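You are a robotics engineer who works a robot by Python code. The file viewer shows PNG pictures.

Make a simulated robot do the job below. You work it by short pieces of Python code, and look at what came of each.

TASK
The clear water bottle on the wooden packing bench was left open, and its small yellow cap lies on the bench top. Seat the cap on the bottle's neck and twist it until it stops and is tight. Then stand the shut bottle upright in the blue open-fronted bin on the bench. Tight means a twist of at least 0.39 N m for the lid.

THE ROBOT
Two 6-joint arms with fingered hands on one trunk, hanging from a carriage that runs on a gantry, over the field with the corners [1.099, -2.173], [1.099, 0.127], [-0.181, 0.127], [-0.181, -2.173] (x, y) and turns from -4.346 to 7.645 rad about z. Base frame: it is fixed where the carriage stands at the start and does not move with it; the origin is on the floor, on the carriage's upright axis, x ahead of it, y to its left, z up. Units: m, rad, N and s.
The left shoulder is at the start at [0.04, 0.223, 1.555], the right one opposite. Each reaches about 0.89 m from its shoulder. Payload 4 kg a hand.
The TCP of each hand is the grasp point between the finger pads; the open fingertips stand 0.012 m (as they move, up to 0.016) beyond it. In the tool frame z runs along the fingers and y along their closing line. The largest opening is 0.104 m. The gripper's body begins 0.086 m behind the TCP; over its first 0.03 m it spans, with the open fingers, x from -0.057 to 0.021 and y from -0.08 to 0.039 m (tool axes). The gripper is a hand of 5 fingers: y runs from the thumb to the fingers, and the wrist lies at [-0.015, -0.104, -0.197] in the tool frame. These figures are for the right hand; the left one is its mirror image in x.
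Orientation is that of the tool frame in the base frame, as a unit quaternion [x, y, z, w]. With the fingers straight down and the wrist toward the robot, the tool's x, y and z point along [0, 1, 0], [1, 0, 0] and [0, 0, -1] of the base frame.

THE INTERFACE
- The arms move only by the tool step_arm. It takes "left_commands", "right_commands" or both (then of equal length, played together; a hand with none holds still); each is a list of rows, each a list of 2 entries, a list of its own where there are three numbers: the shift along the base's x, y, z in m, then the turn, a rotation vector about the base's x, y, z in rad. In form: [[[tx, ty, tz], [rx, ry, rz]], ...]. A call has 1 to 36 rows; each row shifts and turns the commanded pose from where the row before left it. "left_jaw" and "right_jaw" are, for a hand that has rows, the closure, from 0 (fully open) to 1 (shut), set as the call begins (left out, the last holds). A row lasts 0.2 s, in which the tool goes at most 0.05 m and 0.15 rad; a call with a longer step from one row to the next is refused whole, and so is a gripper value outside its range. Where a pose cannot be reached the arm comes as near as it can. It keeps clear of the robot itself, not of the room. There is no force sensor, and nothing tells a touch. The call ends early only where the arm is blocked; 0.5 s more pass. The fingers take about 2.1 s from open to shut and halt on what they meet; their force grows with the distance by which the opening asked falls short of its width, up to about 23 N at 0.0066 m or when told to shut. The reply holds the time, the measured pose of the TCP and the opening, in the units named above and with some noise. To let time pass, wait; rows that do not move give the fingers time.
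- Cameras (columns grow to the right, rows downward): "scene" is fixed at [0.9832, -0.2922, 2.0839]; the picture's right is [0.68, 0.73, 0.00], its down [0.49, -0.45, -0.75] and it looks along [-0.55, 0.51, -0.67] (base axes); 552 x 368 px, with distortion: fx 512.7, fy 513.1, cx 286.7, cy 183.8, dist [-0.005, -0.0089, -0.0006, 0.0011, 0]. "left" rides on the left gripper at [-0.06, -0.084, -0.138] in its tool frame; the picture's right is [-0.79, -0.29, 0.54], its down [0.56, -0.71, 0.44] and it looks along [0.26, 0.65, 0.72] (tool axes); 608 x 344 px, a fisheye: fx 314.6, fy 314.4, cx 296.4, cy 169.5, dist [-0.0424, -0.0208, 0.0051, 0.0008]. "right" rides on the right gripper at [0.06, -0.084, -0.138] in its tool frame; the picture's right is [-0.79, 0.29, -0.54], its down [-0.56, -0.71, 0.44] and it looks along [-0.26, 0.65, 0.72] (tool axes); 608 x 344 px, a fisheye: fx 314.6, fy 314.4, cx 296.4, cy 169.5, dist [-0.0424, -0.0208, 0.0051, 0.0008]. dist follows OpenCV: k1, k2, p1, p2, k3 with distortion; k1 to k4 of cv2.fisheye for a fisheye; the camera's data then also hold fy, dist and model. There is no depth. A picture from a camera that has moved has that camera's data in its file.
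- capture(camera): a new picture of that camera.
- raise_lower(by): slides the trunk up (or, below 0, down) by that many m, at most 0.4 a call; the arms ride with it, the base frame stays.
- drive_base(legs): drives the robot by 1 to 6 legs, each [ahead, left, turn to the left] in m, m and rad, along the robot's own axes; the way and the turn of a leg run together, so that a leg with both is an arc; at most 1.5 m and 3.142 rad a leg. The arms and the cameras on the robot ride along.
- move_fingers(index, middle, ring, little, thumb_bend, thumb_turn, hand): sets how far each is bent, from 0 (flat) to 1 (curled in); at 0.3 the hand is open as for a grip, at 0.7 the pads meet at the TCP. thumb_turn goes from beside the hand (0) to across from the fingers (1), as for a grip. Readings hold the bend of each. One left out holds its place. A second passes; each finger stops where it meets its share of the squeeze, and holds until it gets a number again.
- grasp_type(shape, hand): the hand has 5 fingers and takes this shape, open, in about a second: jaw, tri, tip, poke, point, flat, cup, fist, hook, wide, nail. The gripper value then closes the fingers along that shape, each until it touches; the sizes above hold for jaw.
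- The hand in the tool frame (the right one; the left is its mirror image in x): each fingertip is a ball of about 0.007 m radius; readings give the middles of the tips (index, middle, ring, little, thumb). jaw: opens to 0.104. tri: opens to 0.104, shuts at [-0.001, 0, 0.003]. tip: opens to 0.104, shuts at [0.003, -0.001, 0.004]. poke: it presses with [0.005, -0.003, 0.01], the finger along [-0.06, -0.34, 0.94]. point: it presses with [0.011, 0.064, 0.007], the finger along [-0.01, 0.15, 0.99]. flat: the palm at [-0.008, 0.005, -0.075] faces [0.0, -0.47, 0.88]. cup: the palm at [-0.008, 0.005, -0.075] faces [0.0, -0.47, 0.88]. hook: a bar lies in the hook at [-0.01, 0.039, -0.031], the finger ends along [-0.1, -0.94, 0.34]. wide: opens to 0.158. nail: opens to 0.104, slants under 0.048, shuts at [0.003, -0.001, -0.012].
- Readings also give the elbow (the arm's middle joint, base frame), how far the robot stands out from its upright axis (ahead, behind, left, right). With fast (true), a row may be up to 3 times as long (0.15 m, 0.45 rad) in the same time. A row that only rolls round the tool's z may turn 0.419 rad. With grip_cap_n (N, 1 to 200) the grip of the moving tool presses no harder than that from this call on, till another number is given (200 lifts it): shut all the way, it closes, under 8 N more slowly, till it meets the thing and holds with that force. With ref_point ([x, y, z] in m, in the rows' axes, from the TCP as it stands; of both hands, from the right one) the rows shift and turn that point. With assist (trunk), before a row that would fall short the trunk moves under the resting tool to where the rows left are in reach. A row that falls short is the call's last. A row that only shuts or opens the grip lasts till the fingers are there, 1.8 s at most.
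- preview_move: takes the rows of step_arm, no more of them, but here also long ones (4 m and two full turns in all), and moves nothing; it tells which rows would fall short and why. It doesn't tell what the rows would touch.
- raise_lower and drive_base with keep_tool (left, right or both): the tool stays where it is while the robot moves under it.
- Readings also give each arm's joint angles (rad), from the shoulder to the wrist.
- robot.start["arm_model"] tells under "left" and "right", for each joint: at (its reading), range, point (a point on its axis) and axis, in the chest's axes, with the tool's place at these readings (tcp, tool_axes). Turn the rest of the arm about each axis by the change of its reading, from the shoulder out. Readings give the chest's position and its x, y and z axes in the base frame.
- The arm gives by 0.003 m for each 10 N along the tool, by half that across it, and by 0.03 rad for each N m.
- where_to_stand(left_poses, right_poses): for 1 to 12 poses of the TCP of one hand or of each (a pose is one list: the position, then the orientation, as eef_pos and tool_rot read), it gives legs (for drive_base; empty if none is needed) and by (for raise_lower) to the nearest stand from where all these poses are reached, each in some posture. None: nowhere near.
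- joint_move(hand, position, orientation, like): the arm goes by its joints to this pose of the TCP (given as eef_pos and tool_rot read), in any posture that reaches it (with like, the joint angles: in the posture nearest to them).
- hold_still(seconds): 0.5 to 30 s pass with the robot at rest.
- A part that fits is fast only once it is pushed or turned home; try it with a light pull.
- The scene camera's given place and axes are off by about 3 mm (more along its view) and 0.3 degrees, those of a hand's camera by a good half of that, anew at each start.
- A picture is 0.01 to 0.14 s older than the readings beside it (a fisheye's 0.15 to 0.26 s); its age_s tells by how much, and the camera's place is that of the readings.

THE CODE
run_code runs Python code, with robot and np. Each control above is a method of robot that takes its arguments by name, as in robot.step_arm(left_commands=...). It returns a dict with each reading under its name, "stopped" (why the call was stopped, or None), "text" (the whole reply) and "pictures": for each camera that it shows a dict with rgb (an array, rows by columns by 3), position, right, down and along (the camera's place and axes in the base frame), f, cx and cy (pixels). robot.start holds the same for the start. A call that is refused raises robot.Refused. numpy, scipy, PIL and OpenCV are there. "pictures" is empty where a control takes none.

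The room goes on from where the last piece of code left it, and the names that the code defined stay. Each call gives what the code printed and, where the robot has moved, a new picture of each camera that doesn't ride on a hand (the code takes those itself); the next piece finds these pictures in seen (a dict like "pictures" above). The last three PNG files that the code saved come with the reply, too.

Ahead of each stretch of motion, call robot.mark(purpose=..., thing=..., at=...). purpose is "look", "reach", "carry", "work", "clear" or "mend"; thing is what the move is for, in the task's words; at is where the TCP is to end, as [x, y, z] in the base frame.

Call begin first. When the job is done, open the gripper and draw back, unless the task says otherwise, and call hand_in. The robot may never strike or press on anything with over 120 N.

Request:
begin()

```text
The code runs in /workdir/runs/start0.
t: 0.0
left_eef_pos: [0.2826, 0.3951, 0.9806]
left_tool_rot: [0.707, 0.707, 0.0, 0.0]
left_gripper_width: 0.1037
left_shape: jaw
left_bend: [0.3, 0.3, 0.3, 0.3, 0.3, 0.98]
left_fingertips: [[-0.0109, 0.0586, 0.0024], [0.0101, 0.0582, 0.004], [0.0306, 0.059, 0.0], [0.0553, 0.0544, -0.0178], [0.0003, -0.0595, 0.0017]]
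left_joint angles: [-0.644, 0.494, 0.0, 1.918, 0.23, -0.609, 0.288]
left_elbow: [-0.1184, 0.3864, 1.2934]
right_eef_pos: [0.6221, 0.0255, 0.9801]
right_tool_rot: [0.707, 0.707, -0.001, 0.0]
right_gripper_width: 0.1036
right_shape: jaw
right_bend: [0.3, 0.3, 0.3, 0.3, 0.3, 0.98]
right_fingertips: [[0.0114, 0.0585, 0.0034], [-0.0111, 0.0587, 0.0035], [-0.0311, 0.059, 0.0005], [-0.0553, 0.0557, -0.0182], [0.0003, -0.0586, 0.0016]]
right_joint angles: [0.623, -0.293, 0.0, 0.642, 2.663, 0.677, -2.763]
right_elbow: [0.2568, -0.1245, 1.3026]
trunk travel left (down, up): [-0.728, 0.072]
robot x, y, heading: [-0.0018, -0.0015, -0.005]
stands out: [0.698, 0.189, 0.457, 0.292]
chest position: [-0.0001, 0.0007, 1.5547]
chest axes: [[1.0, 0.0, 0.0], [0.0, 1.0, 0.0], [0.0, 0.0, 1.0]]
at 0 s; pictures: scene
```

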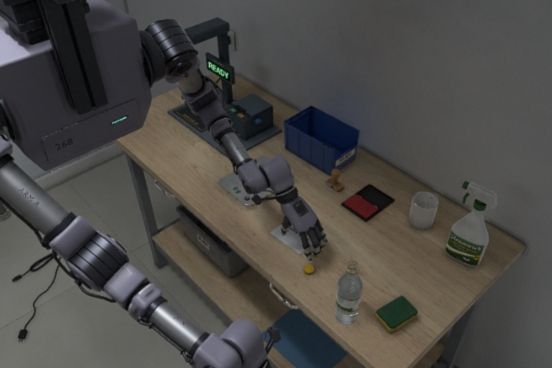

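```python
from PIL import Image
import cv2, json
S=robot.start
print(S.keys())
p=S['pictures']['scene']
print({k:v for k,v in p.items() if k!='rgb'})
Image.fromarray(p['rgb']).resize((1656,1104),Image.LANCZOS).save('scene.png')
L=robot.capture(camera='left'); R=robot.capture(camera='right')
for n,r in (('left',L),('right',R)):
    q=r['pictures'][n]
    print({k:v for k,v in q.items() if k!='rgb'})
    Image.fromarray(q['rgb']).resize((1216,688),Image.LANCZOS).save(n+'.png')
print(S['arm_model'])
```

```text
dict_keys(['stopped', 'text', 't', 'left_eef_pos', 'left_tool_rot', 'left_gripper_width', 'left_shape', 'left_bend', 'left_fingertips', 'left_joint angles', 'left_elbow', 'right_eef_pos', 'right_tool_rot', 'right_gripper_width', 'right_shape', 'right_bend', 'right_fingertips', 'right_joint angles', 'right_elbow', 'trunk travel left (down, up)', 'robot x, y, heading', 'stands out', 'chest position', 'chest axes', 'pictures', 'arm_model'])
{'position': array([ 0.9832, -0.2922,  2.0839]), 'right': array([0.6812, 0.7321, 0.    ]), 'down': array([ 0.4876, -0.4537, -0.7459]), 'along': array([-0.5461,  0.5081, -0.6661]), 'f': 512.7, 'cx': 286.7, 'cy': 183.8, 'fy': 513.1, 'dist': array([-0.005 , -0.0089, -0.0006,  0.0011,  0.    ]), 'model': 'radial', 'age_s': 0.056}
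{'position': array([0.1982, 0.3341, 1.1198]), 'right': array([-0.2884, -0.7886, -0.5431]), 'down': array([-0.7056,  0.5584, -0.4362]), 'along': array([ 0.6473,  0.2574, -0.7175]), 'f': 314.6, 'cx': 296.4, 'cy': 169.5, 'fy': 314.4, 'dist': array([-0.0424, -0.0208,  0.0051,  0.0008]), 'model': 'fisheye', 'age_s': 0.207}
{'position': array([0.5396, 0.086 , 1.1186]), 'right': array([ 0.2898, -0.7885,  0.5424]), 'down': array([-0.7057, -0.5589, -0.4355]), 'along': array([ 0.6466, -0.2565, -0.7184]), 'f': 314.6, 'cx': 296.4, 'cy': 169.5, 'fy': 314.4, 'dist': array([-0.0424, -0.0208,  0.0051,  0.0008]), 'model': 'fisheye', 'age_s': 0.21}
{'left': {'at': [-0.64385, 0.49393, 0.0, 1.91899, 0.23091, -0.60964, 0.28728], 'range': [[-1.15192, 2.96706], [-0.40143, 2.56563], [0.0, 0.0], [0.03491, 2.51327], [-2.86234, 2.86234], [-2.00713, 2.00713], [-3.00197, 3.00197]], 'point': [[0.04, 0.1523, 0.0], [0.04, 0.223, 0.0], [-0.0146, 0.2719, -0.0727], [-0.1177, 0.3861, -0.2605], [-0.0323, 0.3836, -0.3187], [0.1776, 0.4097, -0.3761], [0.2107, 0.4097, -0.42]], 'axis': [[0.0, -1.0, 0.0], [0.7998, 0.0, -0.6003], [0.0, 0.0, 0.0], [-0.2846, -0.8805, -0.3792], [-0.9321, 0.1618, 0.3241], [-0.2258, -0.9591, -0.1708], [-0.602, -0.0004, 0.7985]], 'slides': [False, False, False, False, False, False, False], 'tcp': [0.2821, 0.3948, -0.5733], 'tool_axes': [[-0.0004, 1.0, 0.0002], [1.0, 0.0004, 0.0002], [0.0002, 0.0002, -1.0]]}, 'right': {'at': [0.62378, -0.29322, 0.0, 0.64193, 2.6625, 0.67632, -2.76355], 'range': [[-1.15192, 2.96706], [-0.40143, 2.56563], [0.0, 0.0], [0.03491, 2.51327], [-2.86234, 2.86234], [-2.00713, 2.00713], [-3.00197, 3.00197]], 'point': [[0.04, -0.1524, 0.0], [0.04, -0.223, 0.0], [0.0977, -0.1932, -0.0802], [0.257, -0.1236, -0.2497], [0.3398, -0.0954, -0.3049], [0.5175, 0.0113, -0.376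], [0.5506, 0.0113, -0.4199]], 'axis': [[0.0, -1.0, 0.0], [-0.8116, 0.0, -0.5842], [0.0, 0.0, 0.0], [0.1688, -0.9573, -0.2345], [0.9339, 0.2314, -0.2726], [-0.2951, 0.9293, -0.2219], [0.6019, 0.0004, -0.7986]], 'slides': [False, False, False, False, False, False, False], 'tcp': [0.6219, 0.0264, -0.5733], 'tool_axes': [[-0.0004, 1.0, 0.0002], [1.0, 0.0004, 0.0001], [0.0001, 0.0002, -1.0]]}}
at 0 s; pictures: scene.png, left.png, right.png
```

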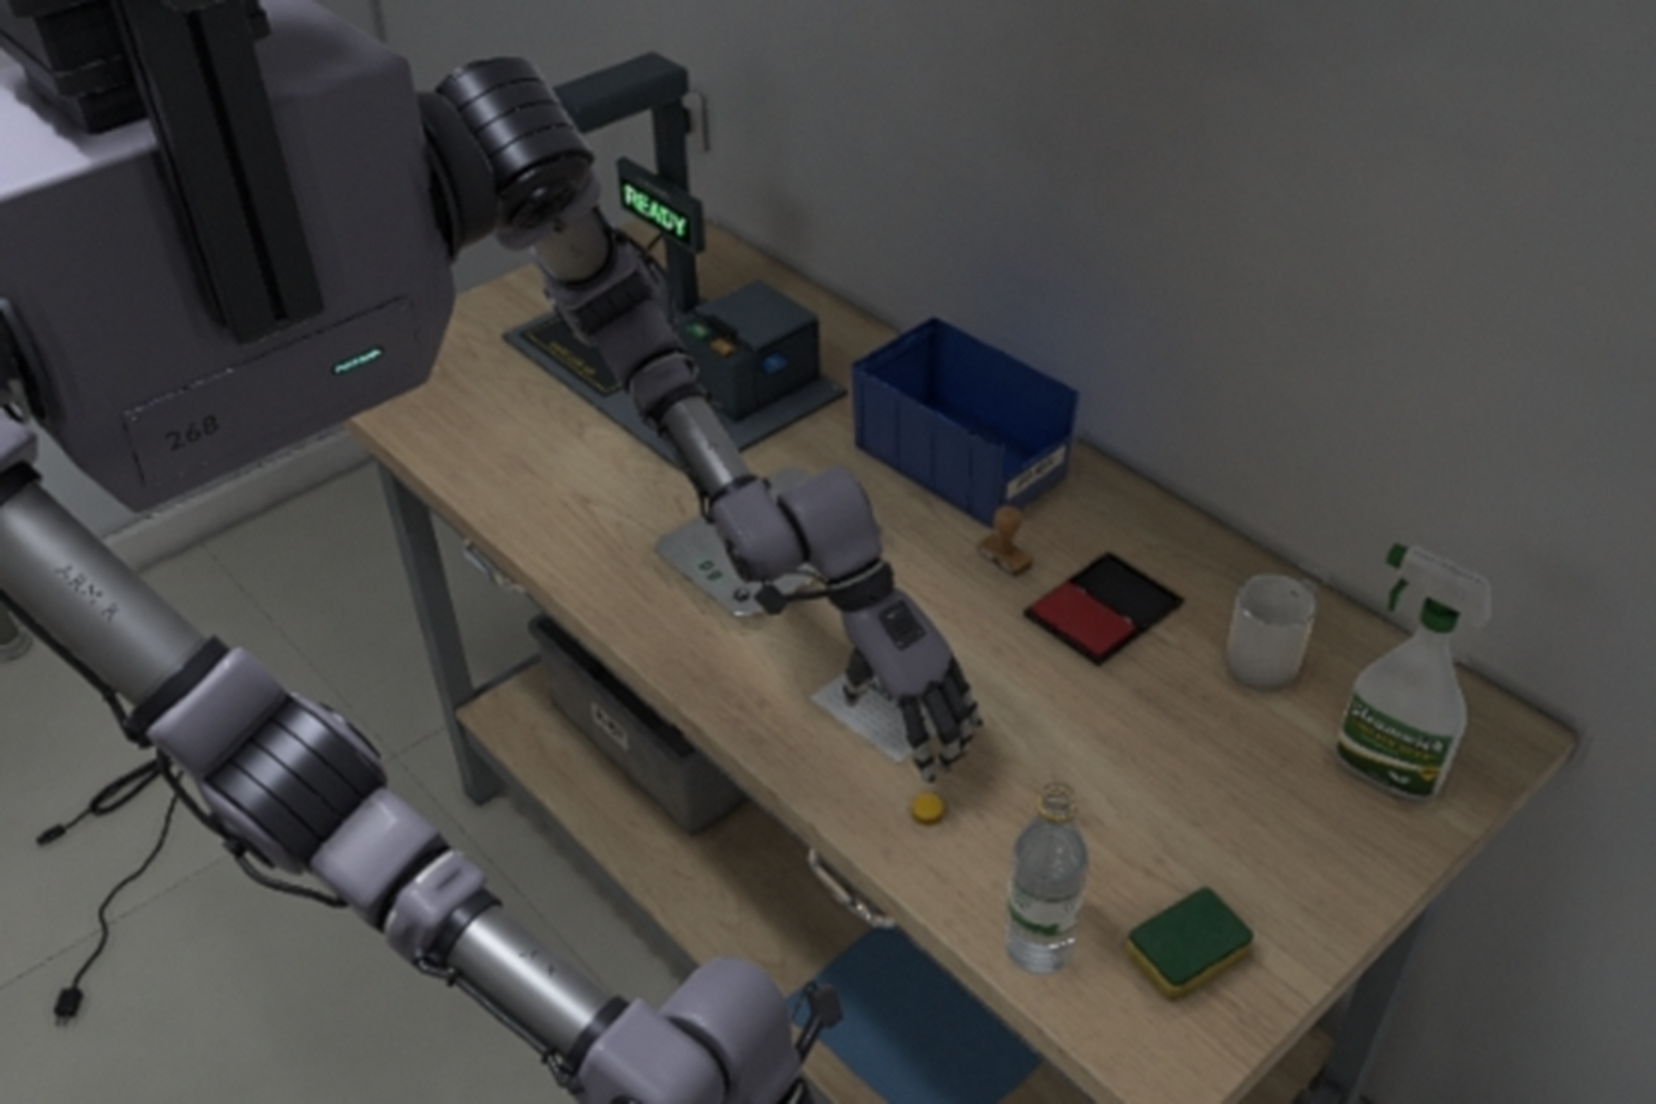

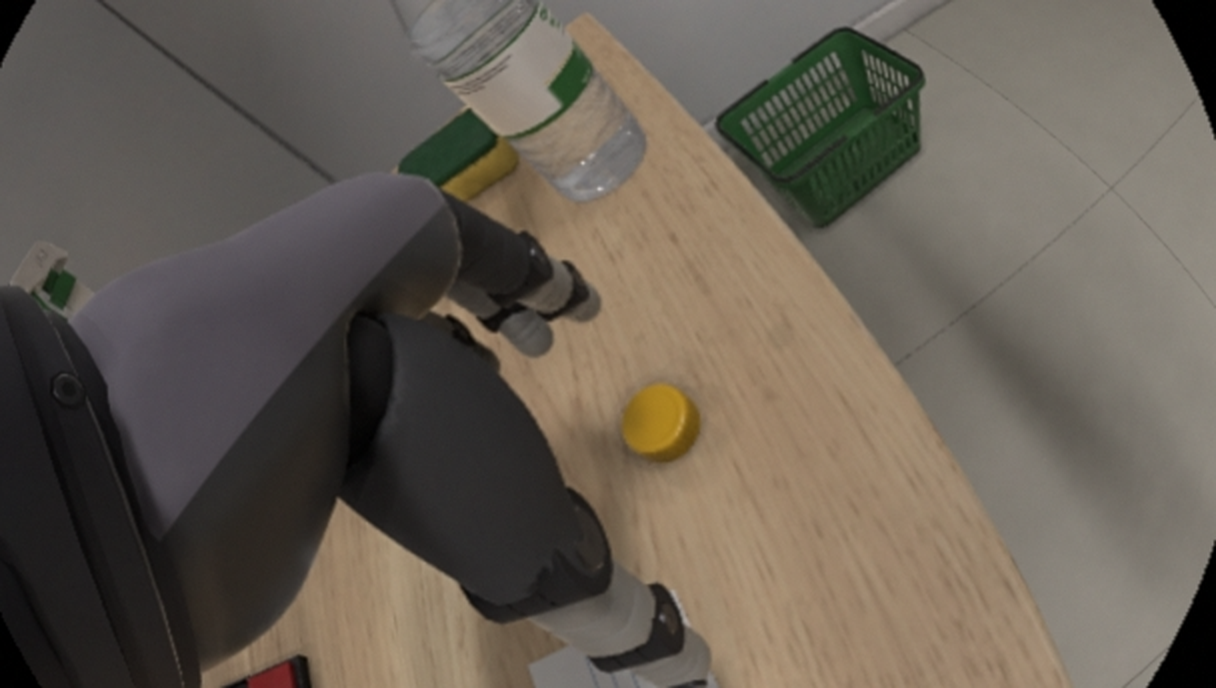

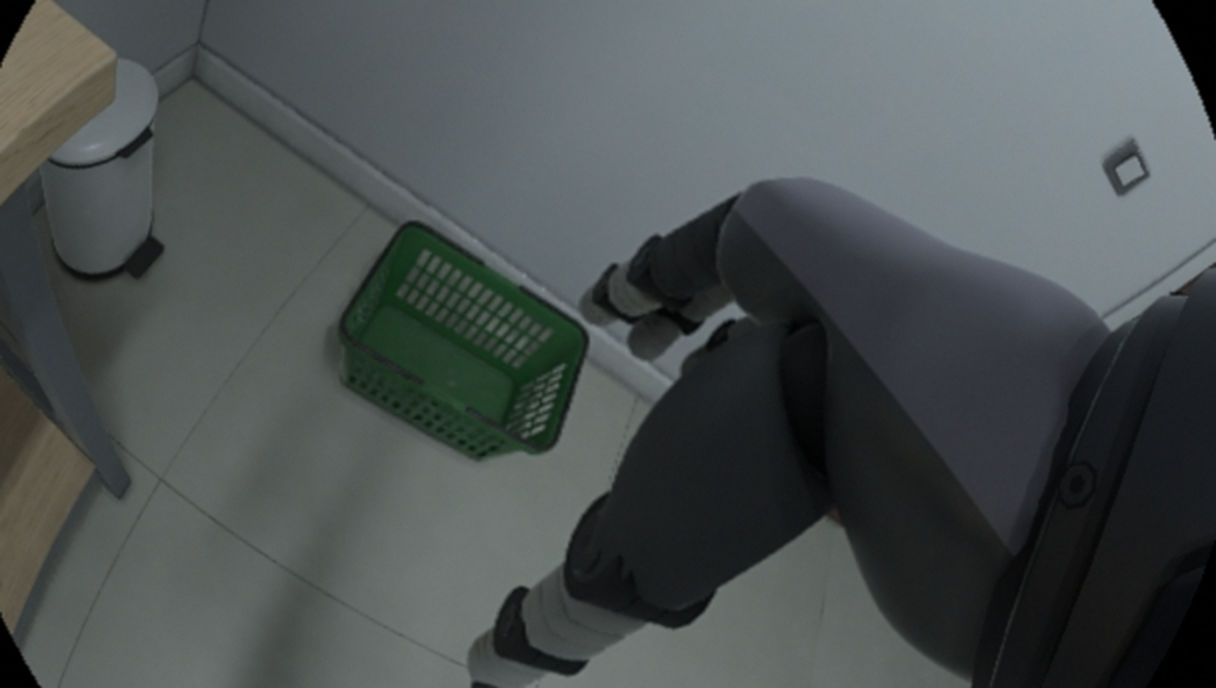

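```python
from scipy.spatial.transform import Rotation as Rot
from scipy.optimize import least_squares
def Kof(c): return np.array([[c['f'],0,c['cx']],[0,c['fy'],c['cy']],[0,0,1.]])
def Rof(c): return np.array([c['right'],c['down'],c['along']]).T
def ray(c,u,v):
    pt=np.array([[[u,v]]],float)
    if c['model']=='fisheye': n=cv2.fisheye.undistortPoints(pt,Kof(c),np.array(c['dist']))[0,0]
    else: n=cv2.undistortPoints(pt,Kof(c),np.array(c['dist']))[0,0]
    d=Rof(c)@np.array([n[0],n[1],1]); return d/np.linalg.norm(d)
def proj(c,P):
    P=np.atleast_2d(np.array(P,float)); q=(P-c['position'])@Rof(c)
    if c['model']=='fisheye':
        r=np.hypot(q[:,0],q[:,1]); th=np.arctan2(r,q[:,2]); k=c['dist']
        td=th*(1+k[0]*th**2+k[1]*th**4+k[2]*th**6+k[3]*th**8)
        return np.c_[c['f']*td*q[:,0]/r+c['cx'],c['fy']*td*q[:,1]/r+c['cy']]
    return cv2.projectPoints(q.reshape(-1,1,3),np.zeros(3),np.zeros(3),Kof(c),np.array(c['dist']))[0].reshape(-1,2)
def onz(c,u,v,z):
    d=ray(c,u,v); return c['position']+d*(z-c['position'][2])/d[2]
def tri(obs):
    A=np.zeros((3,3));b=np.zeros(3)
    for c,u,v in obs:
        d=ray(c,u,v);M=np.eye(3)-np.outer(d,d);A+=M;b+=M@c['position']
    X=np.linalg.solve(A,b)
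    return X,[float(np.linalg.norm(np.cross(X-c['position'],ray(c,u,v)))) for c,u,v in obs]
def crop(c,x0,y0,x1,y1,s,name,pts=None,gain=1.0):
    im=Image.fromarray(np.clip(c['rgb'].astype(float)*gain,0,255).astype(np.uint8)).crop((x0,y0,x1,y1)).resize(((x1-x0)*s,(y1-y0)*s),Image.BICUBIC)
    a=np.array(im)
    st=10 if (x1-x0)<200 else 50
    for x in range((x0//st+1)*st,x1,st):
        X=int((x-x0+.5)*s); cv2.line(a,(X,0),(X,8),(255,255,0),1); cv2.putText(a,str(x),(X-12,20),0,0.4,(255,255,0),1)
    for y in range((y0//st+1)*st,y1,st):
        Y=int((y-y0+.5)*s); cv2.line(a,(0,Y),(8,Y),(255,255,0),1); cv2.putText(a,str(y),(10,Y+4),0,0.4,(255,255,0),1)
    if pts is not None:
        for u,v in pts:
            cv2.circle(a,(int(round((u-x0+.5)*s)),int(round((v-y0+.5)*s))),1,(255,0,0),-1)
    Image.fromarray(a).save(name); return a
sc0=p; l0=L['pictures']['left']; r0=R['pictures']['right']
crop(sc0,290,240,400,340,10,'a.png',gain=1.4)
crop(l0,180,0,370,240,5,'b.png')
crop(sc0,270,90,400,210,8,'c.png',gain=1.6)
print(tri([(sc0,309,268.5),(l0,329.5,209)]))
```

```text
(array([0.33361499, 0.39844693, 0.90788455]), [0.001963807641697506, 0.0019638076416976465])
at 0 s; pictures: a.png, b.png, c.png
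```

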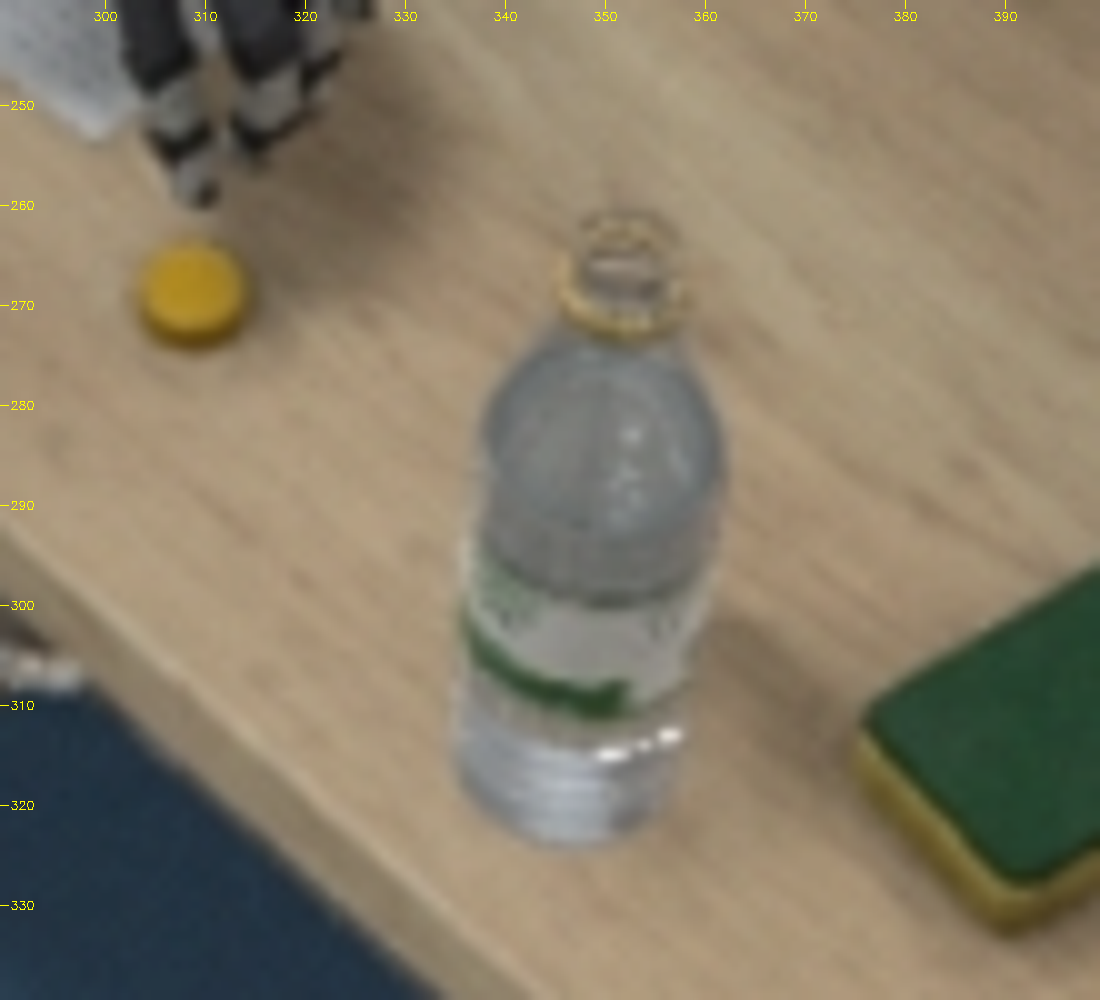

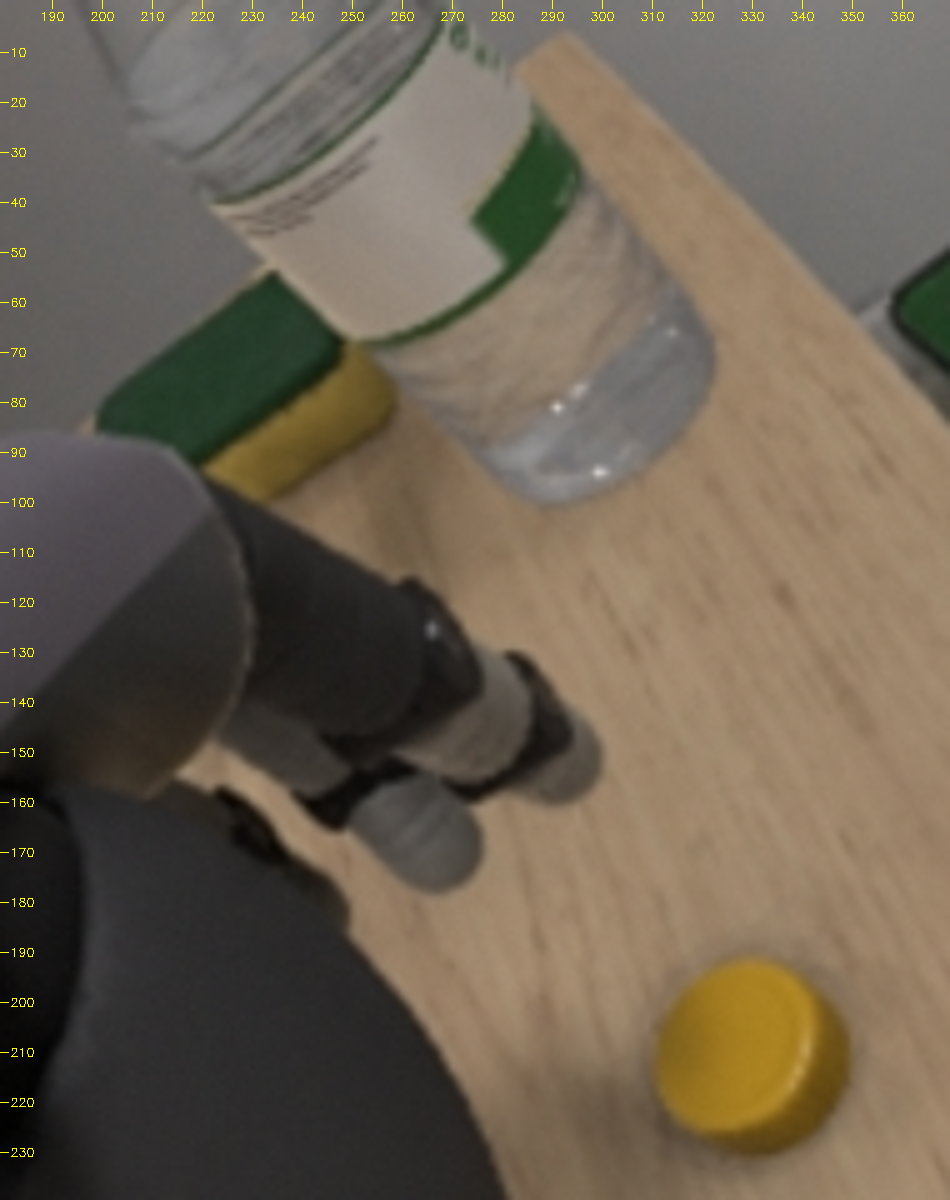

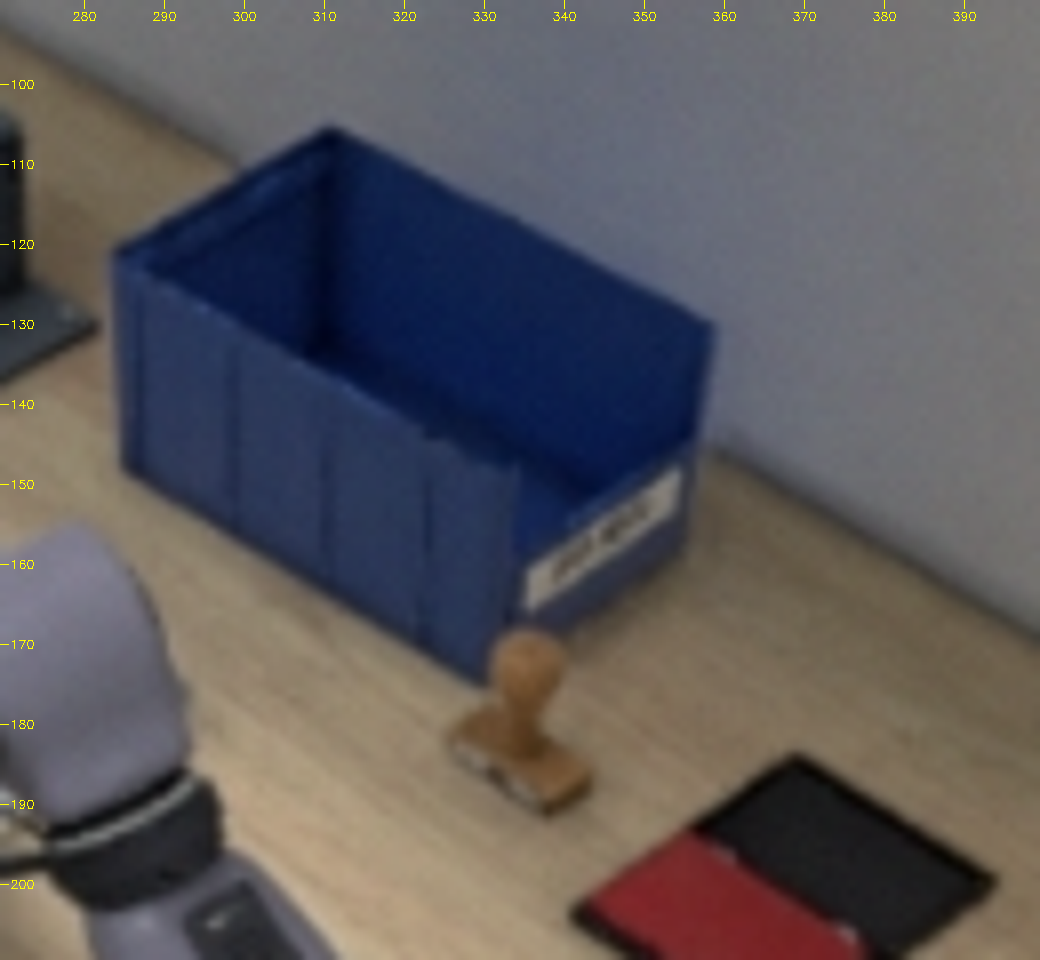

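```python
print('cap top',tri([(sc0,308.8,267.9),(l0,326.3,208.5)]))
crop(r0,0,0,100,120,8,'a.png')
crop(sc0,330,230,552,368,5,'b.png',gain=1.4)
crop(l0,240,280,380,344,7,'c.png')
for z in (0.88,0.89,0.90,0.91):
    print(z,'edge sc',onz(sc0,290,292,z),onz(sc0,340,335,z),'edge l',onz(l0,293,6,z),onz(l0,447,182,z),onz(l0,532,340,z), 'r',onz(r0,58,27,z))
```

```text
cap top (array([0.33333051, 0.3988915 , 0.91089854]), [0.0009924928405339794, 0.0009924928405339744])
0.88 edge sc [0.34160459 0.31750257 0.88      ] [0.53281815 0.31969181 0.88      ] edge l [0.7550624  0.30365397 0.88      ] [0.30721337 0.30287976 0.88      ] [0.15523876 0.30608429 0.88      ] r [0.72247993 0.32187824 0.88      ]
0.89 edge sc [0.34693389 0.31243818 0.89      ] [0.53655918 0.31460923 0.89      ] edge l [0.73184044 0.30492361 0.89      ] [0.30266736 0.30418169 0.89      ] [0.1570303  0.30725258 0.89      ] r [0.71481522 0.31199231 0.89      ]
0.9 edge sc [0.3522632  0.30737378 0.9       ] [0.5403002  0.30952665 0.9       ] edge l [0.70861849 0.30619325 0.9       ] [0.29812135 0.30548361 0.9       ] [0.15882185 0.30842088 0.9       ] r [0.70715051 0.30210638 0.9       ]
0.91 edge sc [0.35759251 0.30230939 0.91      ] [0.54404122 0.30444407 0.91      ] edge l [0.68539654 0.3074629  0.91      ] [0.29357533 0.30678554 0.91      ] [0.16061339 0.30958917 0.91      ] r [0.6994858  0.29222045 0.91      ]
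at 0 s; pictures: a.png, b.png, c.png
```

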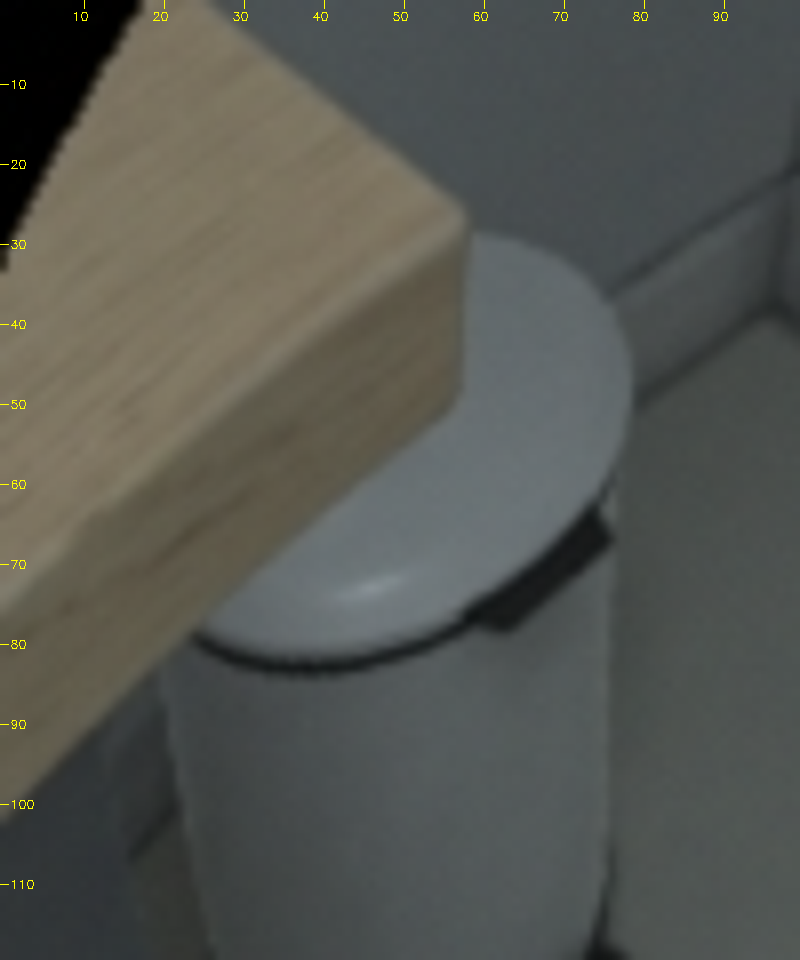

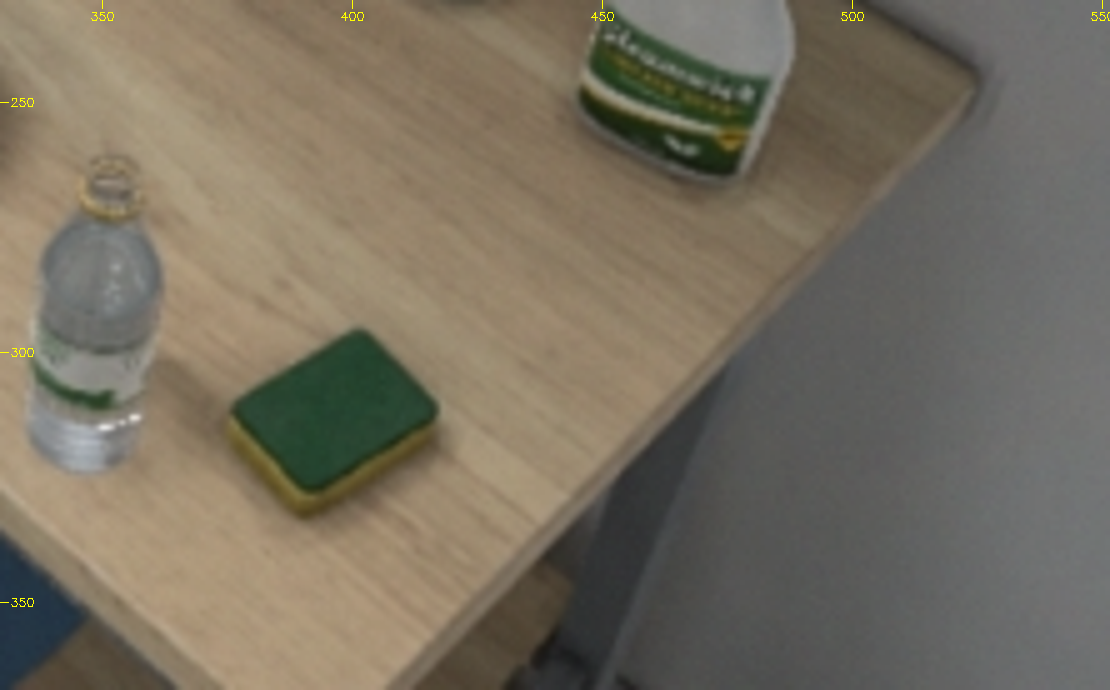

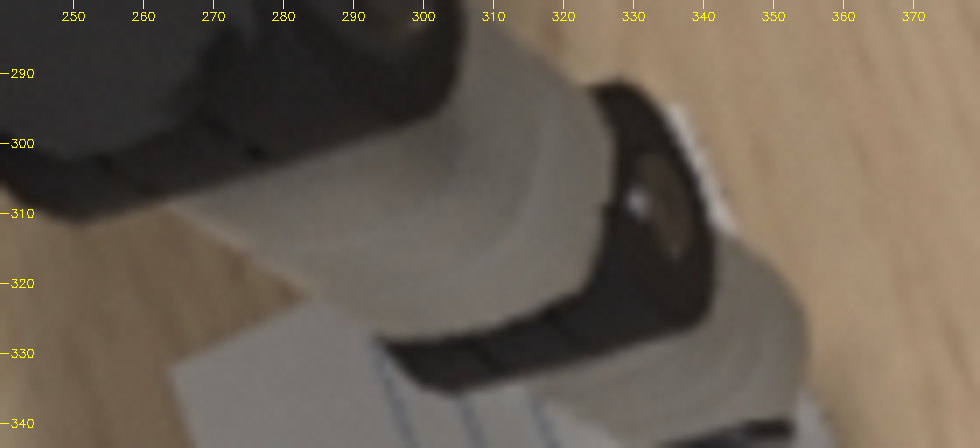

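```python
ZB=0.899
def circ(cx,cy,z,r,n=48):
    t=np.linspace(0,2*np.pi,n,endpoint=False); return np.c_[cx+r*np.cos(t),cy+r*np.sin(t),np.full(n,z)]
# cap silhouette from left cam
def capmask(c):
    h=cv2.cvtColor(c['rgb'],cv2.COLOR_RGB2HSV)
    return ((h[...,0]>14)&(h[...,0]<32)&(h[...,1]>150)&(h[...,2]>50))
m=capmask(l0)[180:240,300:360]
ys,xs=np.nonzero(m); print(xs.min()+300,xs.max()+300,ys.min()+180,ys.max()+180)
pts=np.vstack([proj(l0,circ(0.3333,0.3985,0.9115,0.0152)),proj(l0,circ(0.3333,0.3985,0.899,0.0152))])
crop(l0,300,180,360,240,14,'a.png',pts)
# bottle
print('bottom sc',onz(sc0,346.3,316,ZB), 'l',onz(l0,300,78,ZB+0.005))
bx,by=0.503,0.385
for z in (1.05,1.07,1.09,1.11): print(z,onz(sc0,352,265,z),onz(sc0,351.7,268.3,z))
for nm,(u,v) in dict(fl=(285,148),fr=(330.5,175.5),br=(355,158.5)).items(): print(nm,onz(sc0,u,v,ZB))
for z in (1.0,1.01,1.02,1.03):
    print(z,[onz(sc0,u,v,z).round(3) for u,v in ((283.5,121),(311,105),(358.5,130),(334,147.5))])
print('wall',onz(sc0,359,145,ZB),onz(sc0,525,245,ZB))
print('stamp',onz(sc0,335,185,ZB),'sponge',[onz(sc0,u,v,ZB+0.03).round(3) for u,v in ((375.5,311),(401,295),(417.5,311),(391,328))])
print('glass',onz(sc0,421,220,ZB),'spray',onz(sc0,463,254,ZB),'scale',onz(sc0,219,183,ZB+.02),onz(sc0,248,205,ZB+.02),onz(sc0,264,156,ZB+.02))
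print('pad',[onz(sc0,u,v,ZB+0.01).round(3) for u,v in ((341,203),(369,184),(394,199),(366,220))])
print('machine',[onz(sc0,u,v,ZB).round(3) for u,v in ((168,112),(228,155),(282,130))])
```

```text
311 349 192 230
bottom sc [0.51220994 0.36512461 0.899     ] l [0.5098844  0.36327531 0.904     ]
1.05 [0.4793237  0.40592516 1.05      ] [0.48598086 0.39728882 1.05      ]
1.07 [0.4890708  0.39242046 1.07      ] [0.49559919 0.38395118 1.07      ]
1.09 [0.4988179  0.37891577 1.09      ] [0.50521751 0.37061355 1.09      ]
1.11 [0.508565   0.36541107 1.11      ] [0.51483583 0.35727592 1.11      ]
fl [-0.14056592  0.74462045  0.899     ]
fr [0.08496886 0.75487393 0.899     ]
br [0.08056047 0.89007947 0.899     ]
1.0 [array([-0.167,  0.762,  1.   ]), array([-0.174,  0.911,  1.   ]), array([0.058, 0.921, 1.   ]), array([0.068, 0.782, 1.   ])]
1.01 [array([-0.156,  0.752,  1.01 ]), array([-0.163,  0.9  ,  1.01 ]), array([0.067, 0.91 , 1.01 ]), array([0.077, 0.772, 1.01 ])]
1.02 [array([-0.146,  0.742,  1.02 ]), array([-0.152,  0.889,  1.02 ]), array([0.075, 0.899, 1.02 ]), array([0.085, 0.762, 1.02 ])]
1.03 [array([-0.135,  0.733,  1.03 ]), array([-0.142,  0.878,  1.03 ]), array([0.084, 0.888, 1.03 ]), array([0.094, 0.752, 1.03 ])]
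wall [0.03691301 0.96239002 0.899     ] [0.71468143 0.95387026 0.899     ]
stamp [0.13016155 0.72972047 0.899     ] sponge [array([0.566, 0.417, 0.929]), array([0.581, 0.507, 0.929]), array([0.642, 0.498, 0.929]), array([0.627, 0.406, 0.929])]
glass [0.43372099 0.80865236 0.899     ] spray [0.60511857 0.78386216 0.899     ] scale [-0.13248621  0.42971526  0.919     ] [0.01811816 0.43333099 0.919     ] [-0.13887426  0.63918491  0.919     ]
pad [array([0.212, 0.67 , 0.909]), array([0.213, 0.81 , 0.909]), array([0.319, 0.814, 0.909]), array([0.319, 0.671, 0.909])]
machine [array([-0.646,  0.556,  0.899]), array([-0.253,  0.561,  0.899]), array([-0.233,  0.814,  0.899])]
at 0 s; pictures: a.png
```

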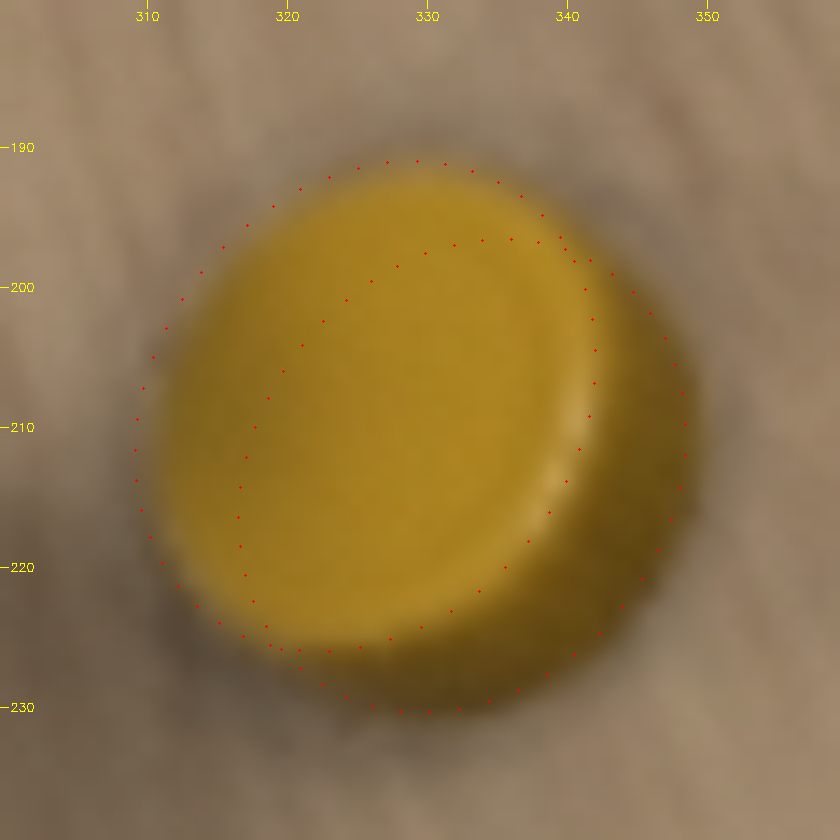

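```python
AM=S['arm_model']
def fk(side,q,full=False):
    m=AM[side]; Rm=np.eye(3); t=np.zeros(3); pts=[]; axs=[]
    for i in range(7):
        a=np.array(m['axis'][i]); pt=np.array(m['point'][i])
        pts.append(Rm@pt+t); axs.append(Rm@a)
        if np.linalg.norm(a)<0.1: continue
        Ri=Rot.from_rotvec(a/np.linalg.norm(a)*(q[i]-m['at'][i])).as_matrix()
        t=Rm@(pt-Ri@pt)+t; Rm=Rm@Ri
    P=Rm@np.array(m['tcp'])+t; Rt=Rm@np.array(m['tool_axes']).T
    return (P,Rt,np.array(pts),np.array(axs)) if full else (P,Rt)
IDX=[0,1,3,4,5,6]
def ik(side,P,Rt,q0,it=40):
    q=np.array(q0,float); rg=np.array(AM[side]['range'])
    for _ in range(it):
        p_,R_,pts,axs=fk(side,q,True)
        e=np.r_[P-p_,0.3*Rot.from_matrix(Rt@R_.T).as_rotvec()]
        if np.linalg.norm(e)<2e-4: return q,True
        J=np.array([np.r_[np.cross(axs[i],p_-pts[i]),0.3*axs[i]] for i in IDX]).T
        dq=np.linalg.solve(J.T@J+1e-4*np.eye(6),J.T@e)
        dq*=min(1,0.4/np.abs(dq).max())
        q[IDX]+=dq; q=np.clip(q,rg[:,0],rg[:,1])
    return q,False
def Rz(a): return Rot.from_euler('z',a).as_matrix()
DOWN=np.array([[0,1,0],[1,0,0],[0,0,-1.]]).T
def down(yaw): return Rz(yaw)@DOWN      # yaw = direction of tool y
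def side_r(psi,tilt=0):
    z=np.array([np.cos(psi),np.sin(psi),0]); x=np.array([0,0,1.]); M=np.array([x,np.cross(z,x),z]).T
    return M@Rot.from_euler('y',-tilt).as_matrix()
def tochest(st,P,Rt):
    x,y,h,z=st; return Rz(-h)@(np.array(P)-[x,y,z]),Rz(-h)@Rt
qL=np.array(AM['left']['at']); qR=np.array(AM['right']['at'])
def allik(side,P,Rt,n=14,seed=0):
    rng=np.random.default_rng(seed); rg=np.array(AM[side]['range']); out=[]
    for k in range(n):
        q0=rng.uniform(rg[:,0],rg[:,1]); q0[0]=rng.uniform(-0.5,1); q0[1]=rng.uniform(0,1); q0[3]=rng.uniform(0.8,2)
        q,ok=ik(side,P,Rt,q0)
        if ok and not any(np.abs(q-o).max()<0.05 for o in out): out.append(q)
    return out
def sweep(side,Pc,q0,y0,step=0.1):
    res={0:q0}
    for s in (1,-1):
        q=q0;k=0
        while abs(k)<80:
            qn,ok=ik(side,Pc,down(y0+(k+s)*step),q,15)
            if not ok or np.abs(qn-q).max()>0.5: break
            k+=s;q=qn;res[k]=q
    return y0+min(res)*step,y0+max(res)*step,res
import time; t0=time.time()
for dz in (-0.50,-0.44,-0.34,-0.24):
  for dx in (0.35,0.45,0.55):
    row=[]
    for dy in (-0.1,0.0,0.1,0.2):
        Pc=np.array([dx,dy,dz]); q,ok=ik('left',Pc,down(0),qL,80)
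        if not ok: row.append('   none    '); continue
        a,b,_=sweep('left',Pc,q,0); row.append('%5.0f %5.0f'%(np.degrees(a),np.degrees(b)))
    print(dz,dx,' | '.join(row))
print(time.time()-t0)
```

```text
-0.5 0.35    none     |    none     |    none     |  -103     6
-0.5 0.45    none     |    none     |    none     |  -109    34
-0.5 0.55    none     |    none     |    none     |  -126   132
-0.44 0.35    none     |    none     |    none     |    none    
-0.44 0.45    none     |    none     |    none     |   -97    11
-0.44 0.55    none     |    none     |    none     |  -115   132
-0.34 0.35    none     |    none     |    none     |    none    
-0.34 0.45    none     |    none     |    none     |   -74     0
-0.34 0.55    none     |    none     |    none     |   -80    34
-0.24 0.35    none     |    none     |    none     |    none    
-0.24 0.45    none     |    none     |    none     |    none    
-0.24 0.55    none     |    none     |    none     |   -46    23
3.819683790206909
at 0 s; pictures: none, as the robot has not moved
```

```python
t0=time.time()
def ikmap(side,Pc):
    best=None
    for y0 in (-1.0,0.5):
        for q in allik(side,Pc,down(y0),n=5):
            a,b,res=sweep(side,Pc,q,y0,0.15)
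            if best is None or b-a>best[1]-best[0]: best=(a,b,res)
    return best
for dz in (-0.515,-0.44,-0.34):
  for dx in (0.25,0.35,0.45,0.55):
    row=[]
    for dy in (0.1,0.2,0.3,0.4,0.5):
        b=ikmap('left',np.array([dx,dy,dz]))
        row.append('   none    ' if b is None else '%5.0f %5.0f'%(np.degrees(b[0]),np.degrees(b[1])))
    print(dz,dx,' | '.join(row))
print(time.time()-t0)
```

```text
-0.515 0.25  -126   -32 |  -126   -23 |  -126   132 |  -135   123 |  -178   -32
-0.515 0.35  -126   -32 |  -126   -23 |  -117   123 |  -117   123 |  -117   132
-0.515 0.45  -143   -32 |  -117    37 |  -117   132 |  -117   140 |  -100   175
-0.515 0.55  -117    -6 |  -117   123 |  -100   132 |   -74   123 |   -49   115
-0.44 0.25  -109   -32 |  -117   -40 |  -126    63 |    20   106 |    none    
-0.44 0.35  -109   -32 |  -109   -32 |  -109   115 |  -117   106 |  -117   -40
-0.44 0.45    none     |  -109   -23 |  -100   115 |  -100   115 |  -100   123
-0.44 0.55  -143   -23 |  -117   132 |  -117   132 |  -100   149 |   -66   132
-0.34 0.25    none     |  -109   -57 |    none     |    none     |    none    
-0.34 0.35    none     |  -100   -40 |    20    97 |    29    72 |    none    
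-0.34 0.45    none     |   -92   -32 |   -92    89 |   -92    80 |   -92   -14
-0.34 0.55   -83   -32 |   -83    29 |   -83    97 |   -83   106 |   -83   123
25.522535800933838
at 0 s; pictures: none, as the robot has not moved
```

```python
t0=time.time()
rgR=np.array(AM['right']['range'])
def margin(side,q):
    rg=np.array(AM[side]['range']); return np.minimum(q-rg[:,0],rg[:,1]-q)[IDX].min()
for dz in (-0.515,-0.44,-0.36,-0.28):
  for dx in (0.40,0.48,0.56,0.62):
    row=[]
    for dy in (0.0,0.06,0.12,0.18):
        b=ikmap('left',np.array([dx,dy,dz]))
        s='   none  ' if b is None else '%4.0f %4.0f'%(np.degrees(b[0]),np.degrees(b[1]))
        ps=''
        for psi in (45,70,95,120):
            sol=allik('right',np.array([dx,dy,dz-0.12]),side_r(np.radians(psi)),n=3)
            ps+=('%d'%min(9,int(max(margin('right',q) for q in sol)*20)) if sol else '.')
        row.append(s+' '+ps)
    print(dz,dx,' | '.join(row))
print(time.time()-t0)
```

```text
-0.515 0.4    none   .... | -135  -40 .... | -126  -23 .... | -126  -14 ....
-0.515 0.48    none   .... | -186  -49 .... | -135  -14 .... | -126   29 ....
-0.515 0.56 -100  -57 .... | -109  -23 .... | -117   11 .... | -109  115 ....
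-0.515 0.62  -74  -32 .... |  -74   -6 .... |  -83   72 .... |  -74   80 ....
-0.44 0.4    none   068. |    none   .45. | -109  -23 .24. | -109  -23 .12.
-0.44 0.48    none   06.. |    none   .5.. | -100  -32 .... |  -92    3 ....
-0.44 0.56    none   .... | -135  -40 .... | -143   -6 .... | -143  140 ....
-0.44 0.62  -92  -49 .... | -100  -23 .... | -100   20 .... | -100   97 ....
-0.36 0.4    none   2578 |    none   0245 |    none   ..23 | -100  -32 ..02
-0.36 0.48    none   3578 |    none   125. |  -74  -40 .03. |  -74   -6 ..1.
-0.36 0.56    none   057. | -100  -49 .36. |  -92  -23 .2.. |  -92   20 .1..
-0.36 0.62 -109  -57 06.. | -109  -32 .4.. | -117    3 .... | -117  115 ....
-0.28 0.4    none   .268 |    none   ..34 |    none   ..13 |    none   ...1
-0.28 0.48    none   .368 |    none   .045 |    none   ..23 |    none   ...2
-0.28 0.56    none   .37. |  -74  -57 .14. |  -66  -23 ..2. |  -66   11 ..0.
-0.28 0.62    none   047. | -117  -40 125. |  -92   -6 .03. |  -83   97 ....
54.95027041435242
at 0 s; pictures: none, as the robot has not moved
```

```python
def bfk(side,Q):
    m=AM[side]; N=len(Q); Rm=np.tile(np.eye(3),(N,1,1)); t=np.zeros((N,3)); pts=[];axs=[]
    for i in IDX:
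        a=np.array(m['axis'][i]); a/=np.linalg.norm(a); pt=np.array(m['point'][i])
        pts.append(Rm@pt+t); axs.append(Rm@a)
        K=np.array([[0,-a[2],a[1]],[a[2],0,-a[0]],[-a[1],a[0],0]]); th=(Q[:,i]-m['at'][i])[:,None,None]
        Ri=np.eye(3)+np.sin(th)*K+(1-np.cos(th))*(K@K)
        t=np.einsum('nij,nj->ni',Rm,pt-Ri@pt)+t; Rm=Rm@Ri
    return Rm@np.array(m['tcp'])+t,Rm@np.array(m['tool_axes']).T,np.stack(pts,1),np.stack(axs,1)
def bik(side,P,Rt,Q0,it=30,mg=0.03):
    Q=np.array(Q0,float); rg=np.array(AM[side]['range']); lo=rg[:,0]+mg; hi=rg[:,1]-mg; lo[2]=hi[2]=0; lo[3]=0.25
    for _ in range(it):
        p_,R_,pts,axs=bfk(side,Q)
        e=np.c_[P-p_,0.3*Rot.from_matrix(Rt@R_.transpose(0,2,1)).as_rotvec()]
        J=np.concatenate([np.cross(axs,p_[:,None]-pts),0.3*axs],2)
        dq=np.linalg.solve(J@J.transpose(0,2,1)+1e-4*np.eye(6),(J@e[...,None]))[...,0]
        dq*=np.minimum(1,0.4/(np.abs(dq).max(1)+1e-9))[:,None]
        Q[:,IDX]+=dq; Q=np.clip(Q,lo,hi)
    return Q,np.linalg.norm(e,axis=1)<5e-4
G=np.array([(dx,dy,dz) for dz in (-0.5,-0.45,-0.40,-0.35,-0.30,-0.25,-0.2,-0.12) for dx in (0.35,0.42,0.49,0.56,0.62,0.68) for dy in (0.06,0.10,0.14,0.18,0.22)])
N=len(G); t0=time.time()
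bestL=np.zeros((N,2))
for seed in ([0,0.2,0,1.3,0,-0.6,0.3],[0,0.2,0,1.3,1.0,-1.0,-1.5],[0,0.2,0,1.3,-1.0,-1.0,1.5],[0.3,0,0,1.0,2.2,1.0,-1.5],[0.3,0,0,1.0,-2.2,1.0,1.5]):
    y0=-1.2
    Q0,ok0=bik('left',G,np.tile(down(y0),(N,1,1)),np.tile(seed,(N,1)),50)
    lim=[]
    for s in (-1,1):
        Q=Q0.copy(); ok=ok0.copy(); L_=np.full(N,y0)
        for k in range(1,45):
            Qn,o=bik('left',G,np.tile(down(y0+s*k*0.1),(N,1,1)),Q,7)
            ok&=o&(np.abs(Qn-Q).max(1)<0.45); Q=Qn; L_[ok]=y0+s*k*0.1
            if not ok.any(): break
        lim.append(L_)
    lim=np.array(lim).T; b=(lim[:,1]-lim[:,0])>(bestL[:,1]-bestL[:,0]); bestL[b]=lim[b]
feas={}
for tilt in (0,20,35):
    for psi in (50,65,80,95,110,125):
        ok=np.zeros(N,bool)
        for seed in ([0.3,0,0,1.2,0,-0.8,0],[0.3,0,0,1.2,1.5,-1,0],[0.3,0,0,1.2,-1.5,-1,0],[0.3,0,0,1.2,1.5,1,0],[0.3,0,0,1.2,-1.5,1,0]):
            Q,o=bik('right',G-[0,0,0.115],np.tile(side_r(np.radians(psi),np.radians(tilt)),(N,1,1)),np.tile(seed,(N,1)),30); ok|=o
        feas[tilt,psi]=ok
print(side_r(0,0.3),time.time()-t0)
order=np.argsort(-(bestL[:,1]-bestL[:,0]))
c=0
for i in order:
    f=[k for k in feas if feas[k][i]]
    if f:
        print(G[i],np.degrees(bestL[i]).round(),round(np.degrees(bestL[i,1]-bestL[i,0])),f); c+=1
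        if c>30: break
```

```text
[[ 0.29552021  0.          0.95533649]
 [ 0.         -1.          0.        ]
 [ 0.95533649  0.         -0.29552021]] 22.277320384979248
[ 0.68  0.18 -0.2 ] [-92.  92.] 183 [(20, 95)]
[ 0.68  0.18 -0.25] [-92.  92.] 183 [(20, 95), (35, 95)]
[ 0.68  0.18 -0.12] [-86.  92.] 178 [(0, 95), (20, 110), (35, 110)]
[ 0.68  0.18 -0.3 ] [-86.  86.] 172 [(35, 80)]
[ 0.62  0.22 -0.25] [-74.  86.] 160 [(0, 95), (35, 110)]
[ 0.56  0.14 -0.45] [-138.    0.] 138 [(20, 65), (35, 95)]
[ 0.62  0.18 -0.3 ] [-92.  34.] 126 [(0, 80), (20, 95), (35, 95)]
[ 0.49  0.14 -0.5 ] [-149.  -23.] 126 [(35, 95)]
[ 0.62  0.14 -0.35] [-120.    6.] 126 [(20, 80), (20, 95), (35, 80), (35, 95)]
[ 0.49  0.06 -0.5 ] [-178.  -52.] 126 [(20, 65), (20, 80), (35, 50), (35, 80), (35, 95), (35, 110)]
[ 0.62  0.14 -0.4 ] [-109.   11.] 120 [(35, 80)]
[ 0.49  0.1  -0.5 ] [-149.  -29.] 120 [(20, 65), (20, 80), (35, 80), (35, 95)]
[ 0.56  0.22 -0.3 ] [-69.  52.] 120 [(20, 110), (35, 110)]
[ 0.56  0.1  -0.45] [-138.  -23.] 115 [(20, 65), (20, 80), (35, 80), (35, 95)]
[ 0.56  0.18 -0.4 ] [-97.  17.] 115 [(20, 95), (35, 95)]
[ 0.68  0.14 -0.2 ] [-92.  23.] 115 [(0, 80), (0, 95), (20, 95), (35, 110)]
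[ 0.68  0.14 -0.12] [-92.  23.] 115 [(0, 80), (0, 95), (20, 110), (35, 110)]
[ 0.68  0.14 -0.3 ] [-86.  29.] 115 [(20, 80), (35, 95)]
[ 0.68  0.14 -0.25] [-92.  23.] 115 [(0, 80), (20, 80), (20, 95), (35, 95)]
[ 0.35  0.22 -0.5 ] [-103.   11.] 115 [(20, 110)]
[ 0.56  0.1  -0.4 ] [-149.  -34.] 115 [(0, 65), (20, 80), (20, 95), (35, 80), (35, 95), (35, 110)]
[ 0.42  0.18 -0.5 ] [-126.  -17.] 109 [(20, 65), (20, 80), (20, 95)]
[ 0.56  0.1  -0.5 ] [-120.  -11.] 109 [(35, 65), (35, 80)]
[ 0.56  0.14 -0.4 ] [-132.  -23.] 109 [(20, 80), (20, 95), (35, 80), (35, 95), (35, 110)]
[ 0.42  0.14 -0.5 ] [-126.  -23.] 103 [(20, 65), (20, 80), (20, 95), (35, 95), (35, 110), (35, 125)]
[ 0.35  0.18 -0.5 ] [-120.  -17.] 103 [(20, 110), (35, 110), (35, 125)]
[ 0.49  0.18 -0.45] [-120.  -17.] 103 [(20, 95), (35, 95)]
[ 0.62  0.18 -0.25] [-74.  29.] 103 [(0, 95), (20, 95), (20, 110), (35, 110)]
[ 0.35  0.22 -0.45] [-97.   6.] 103 [(0, 80), (0, 95)]
[ 0.56  0.06 -0.4 ] [-143.  -40.] 103 [(0, 65), (0, 80), (20, 65), (20, 80), (20, 95), (35, 80), (35, 95), (35, 110)]
[ 0.49  0.14 -0.45] [-120.  -23.] 97 [(20, 80), (20, 95), (35, 95), (35, 110)]
at 0 s; pictures: none, as the robot has not moved
```

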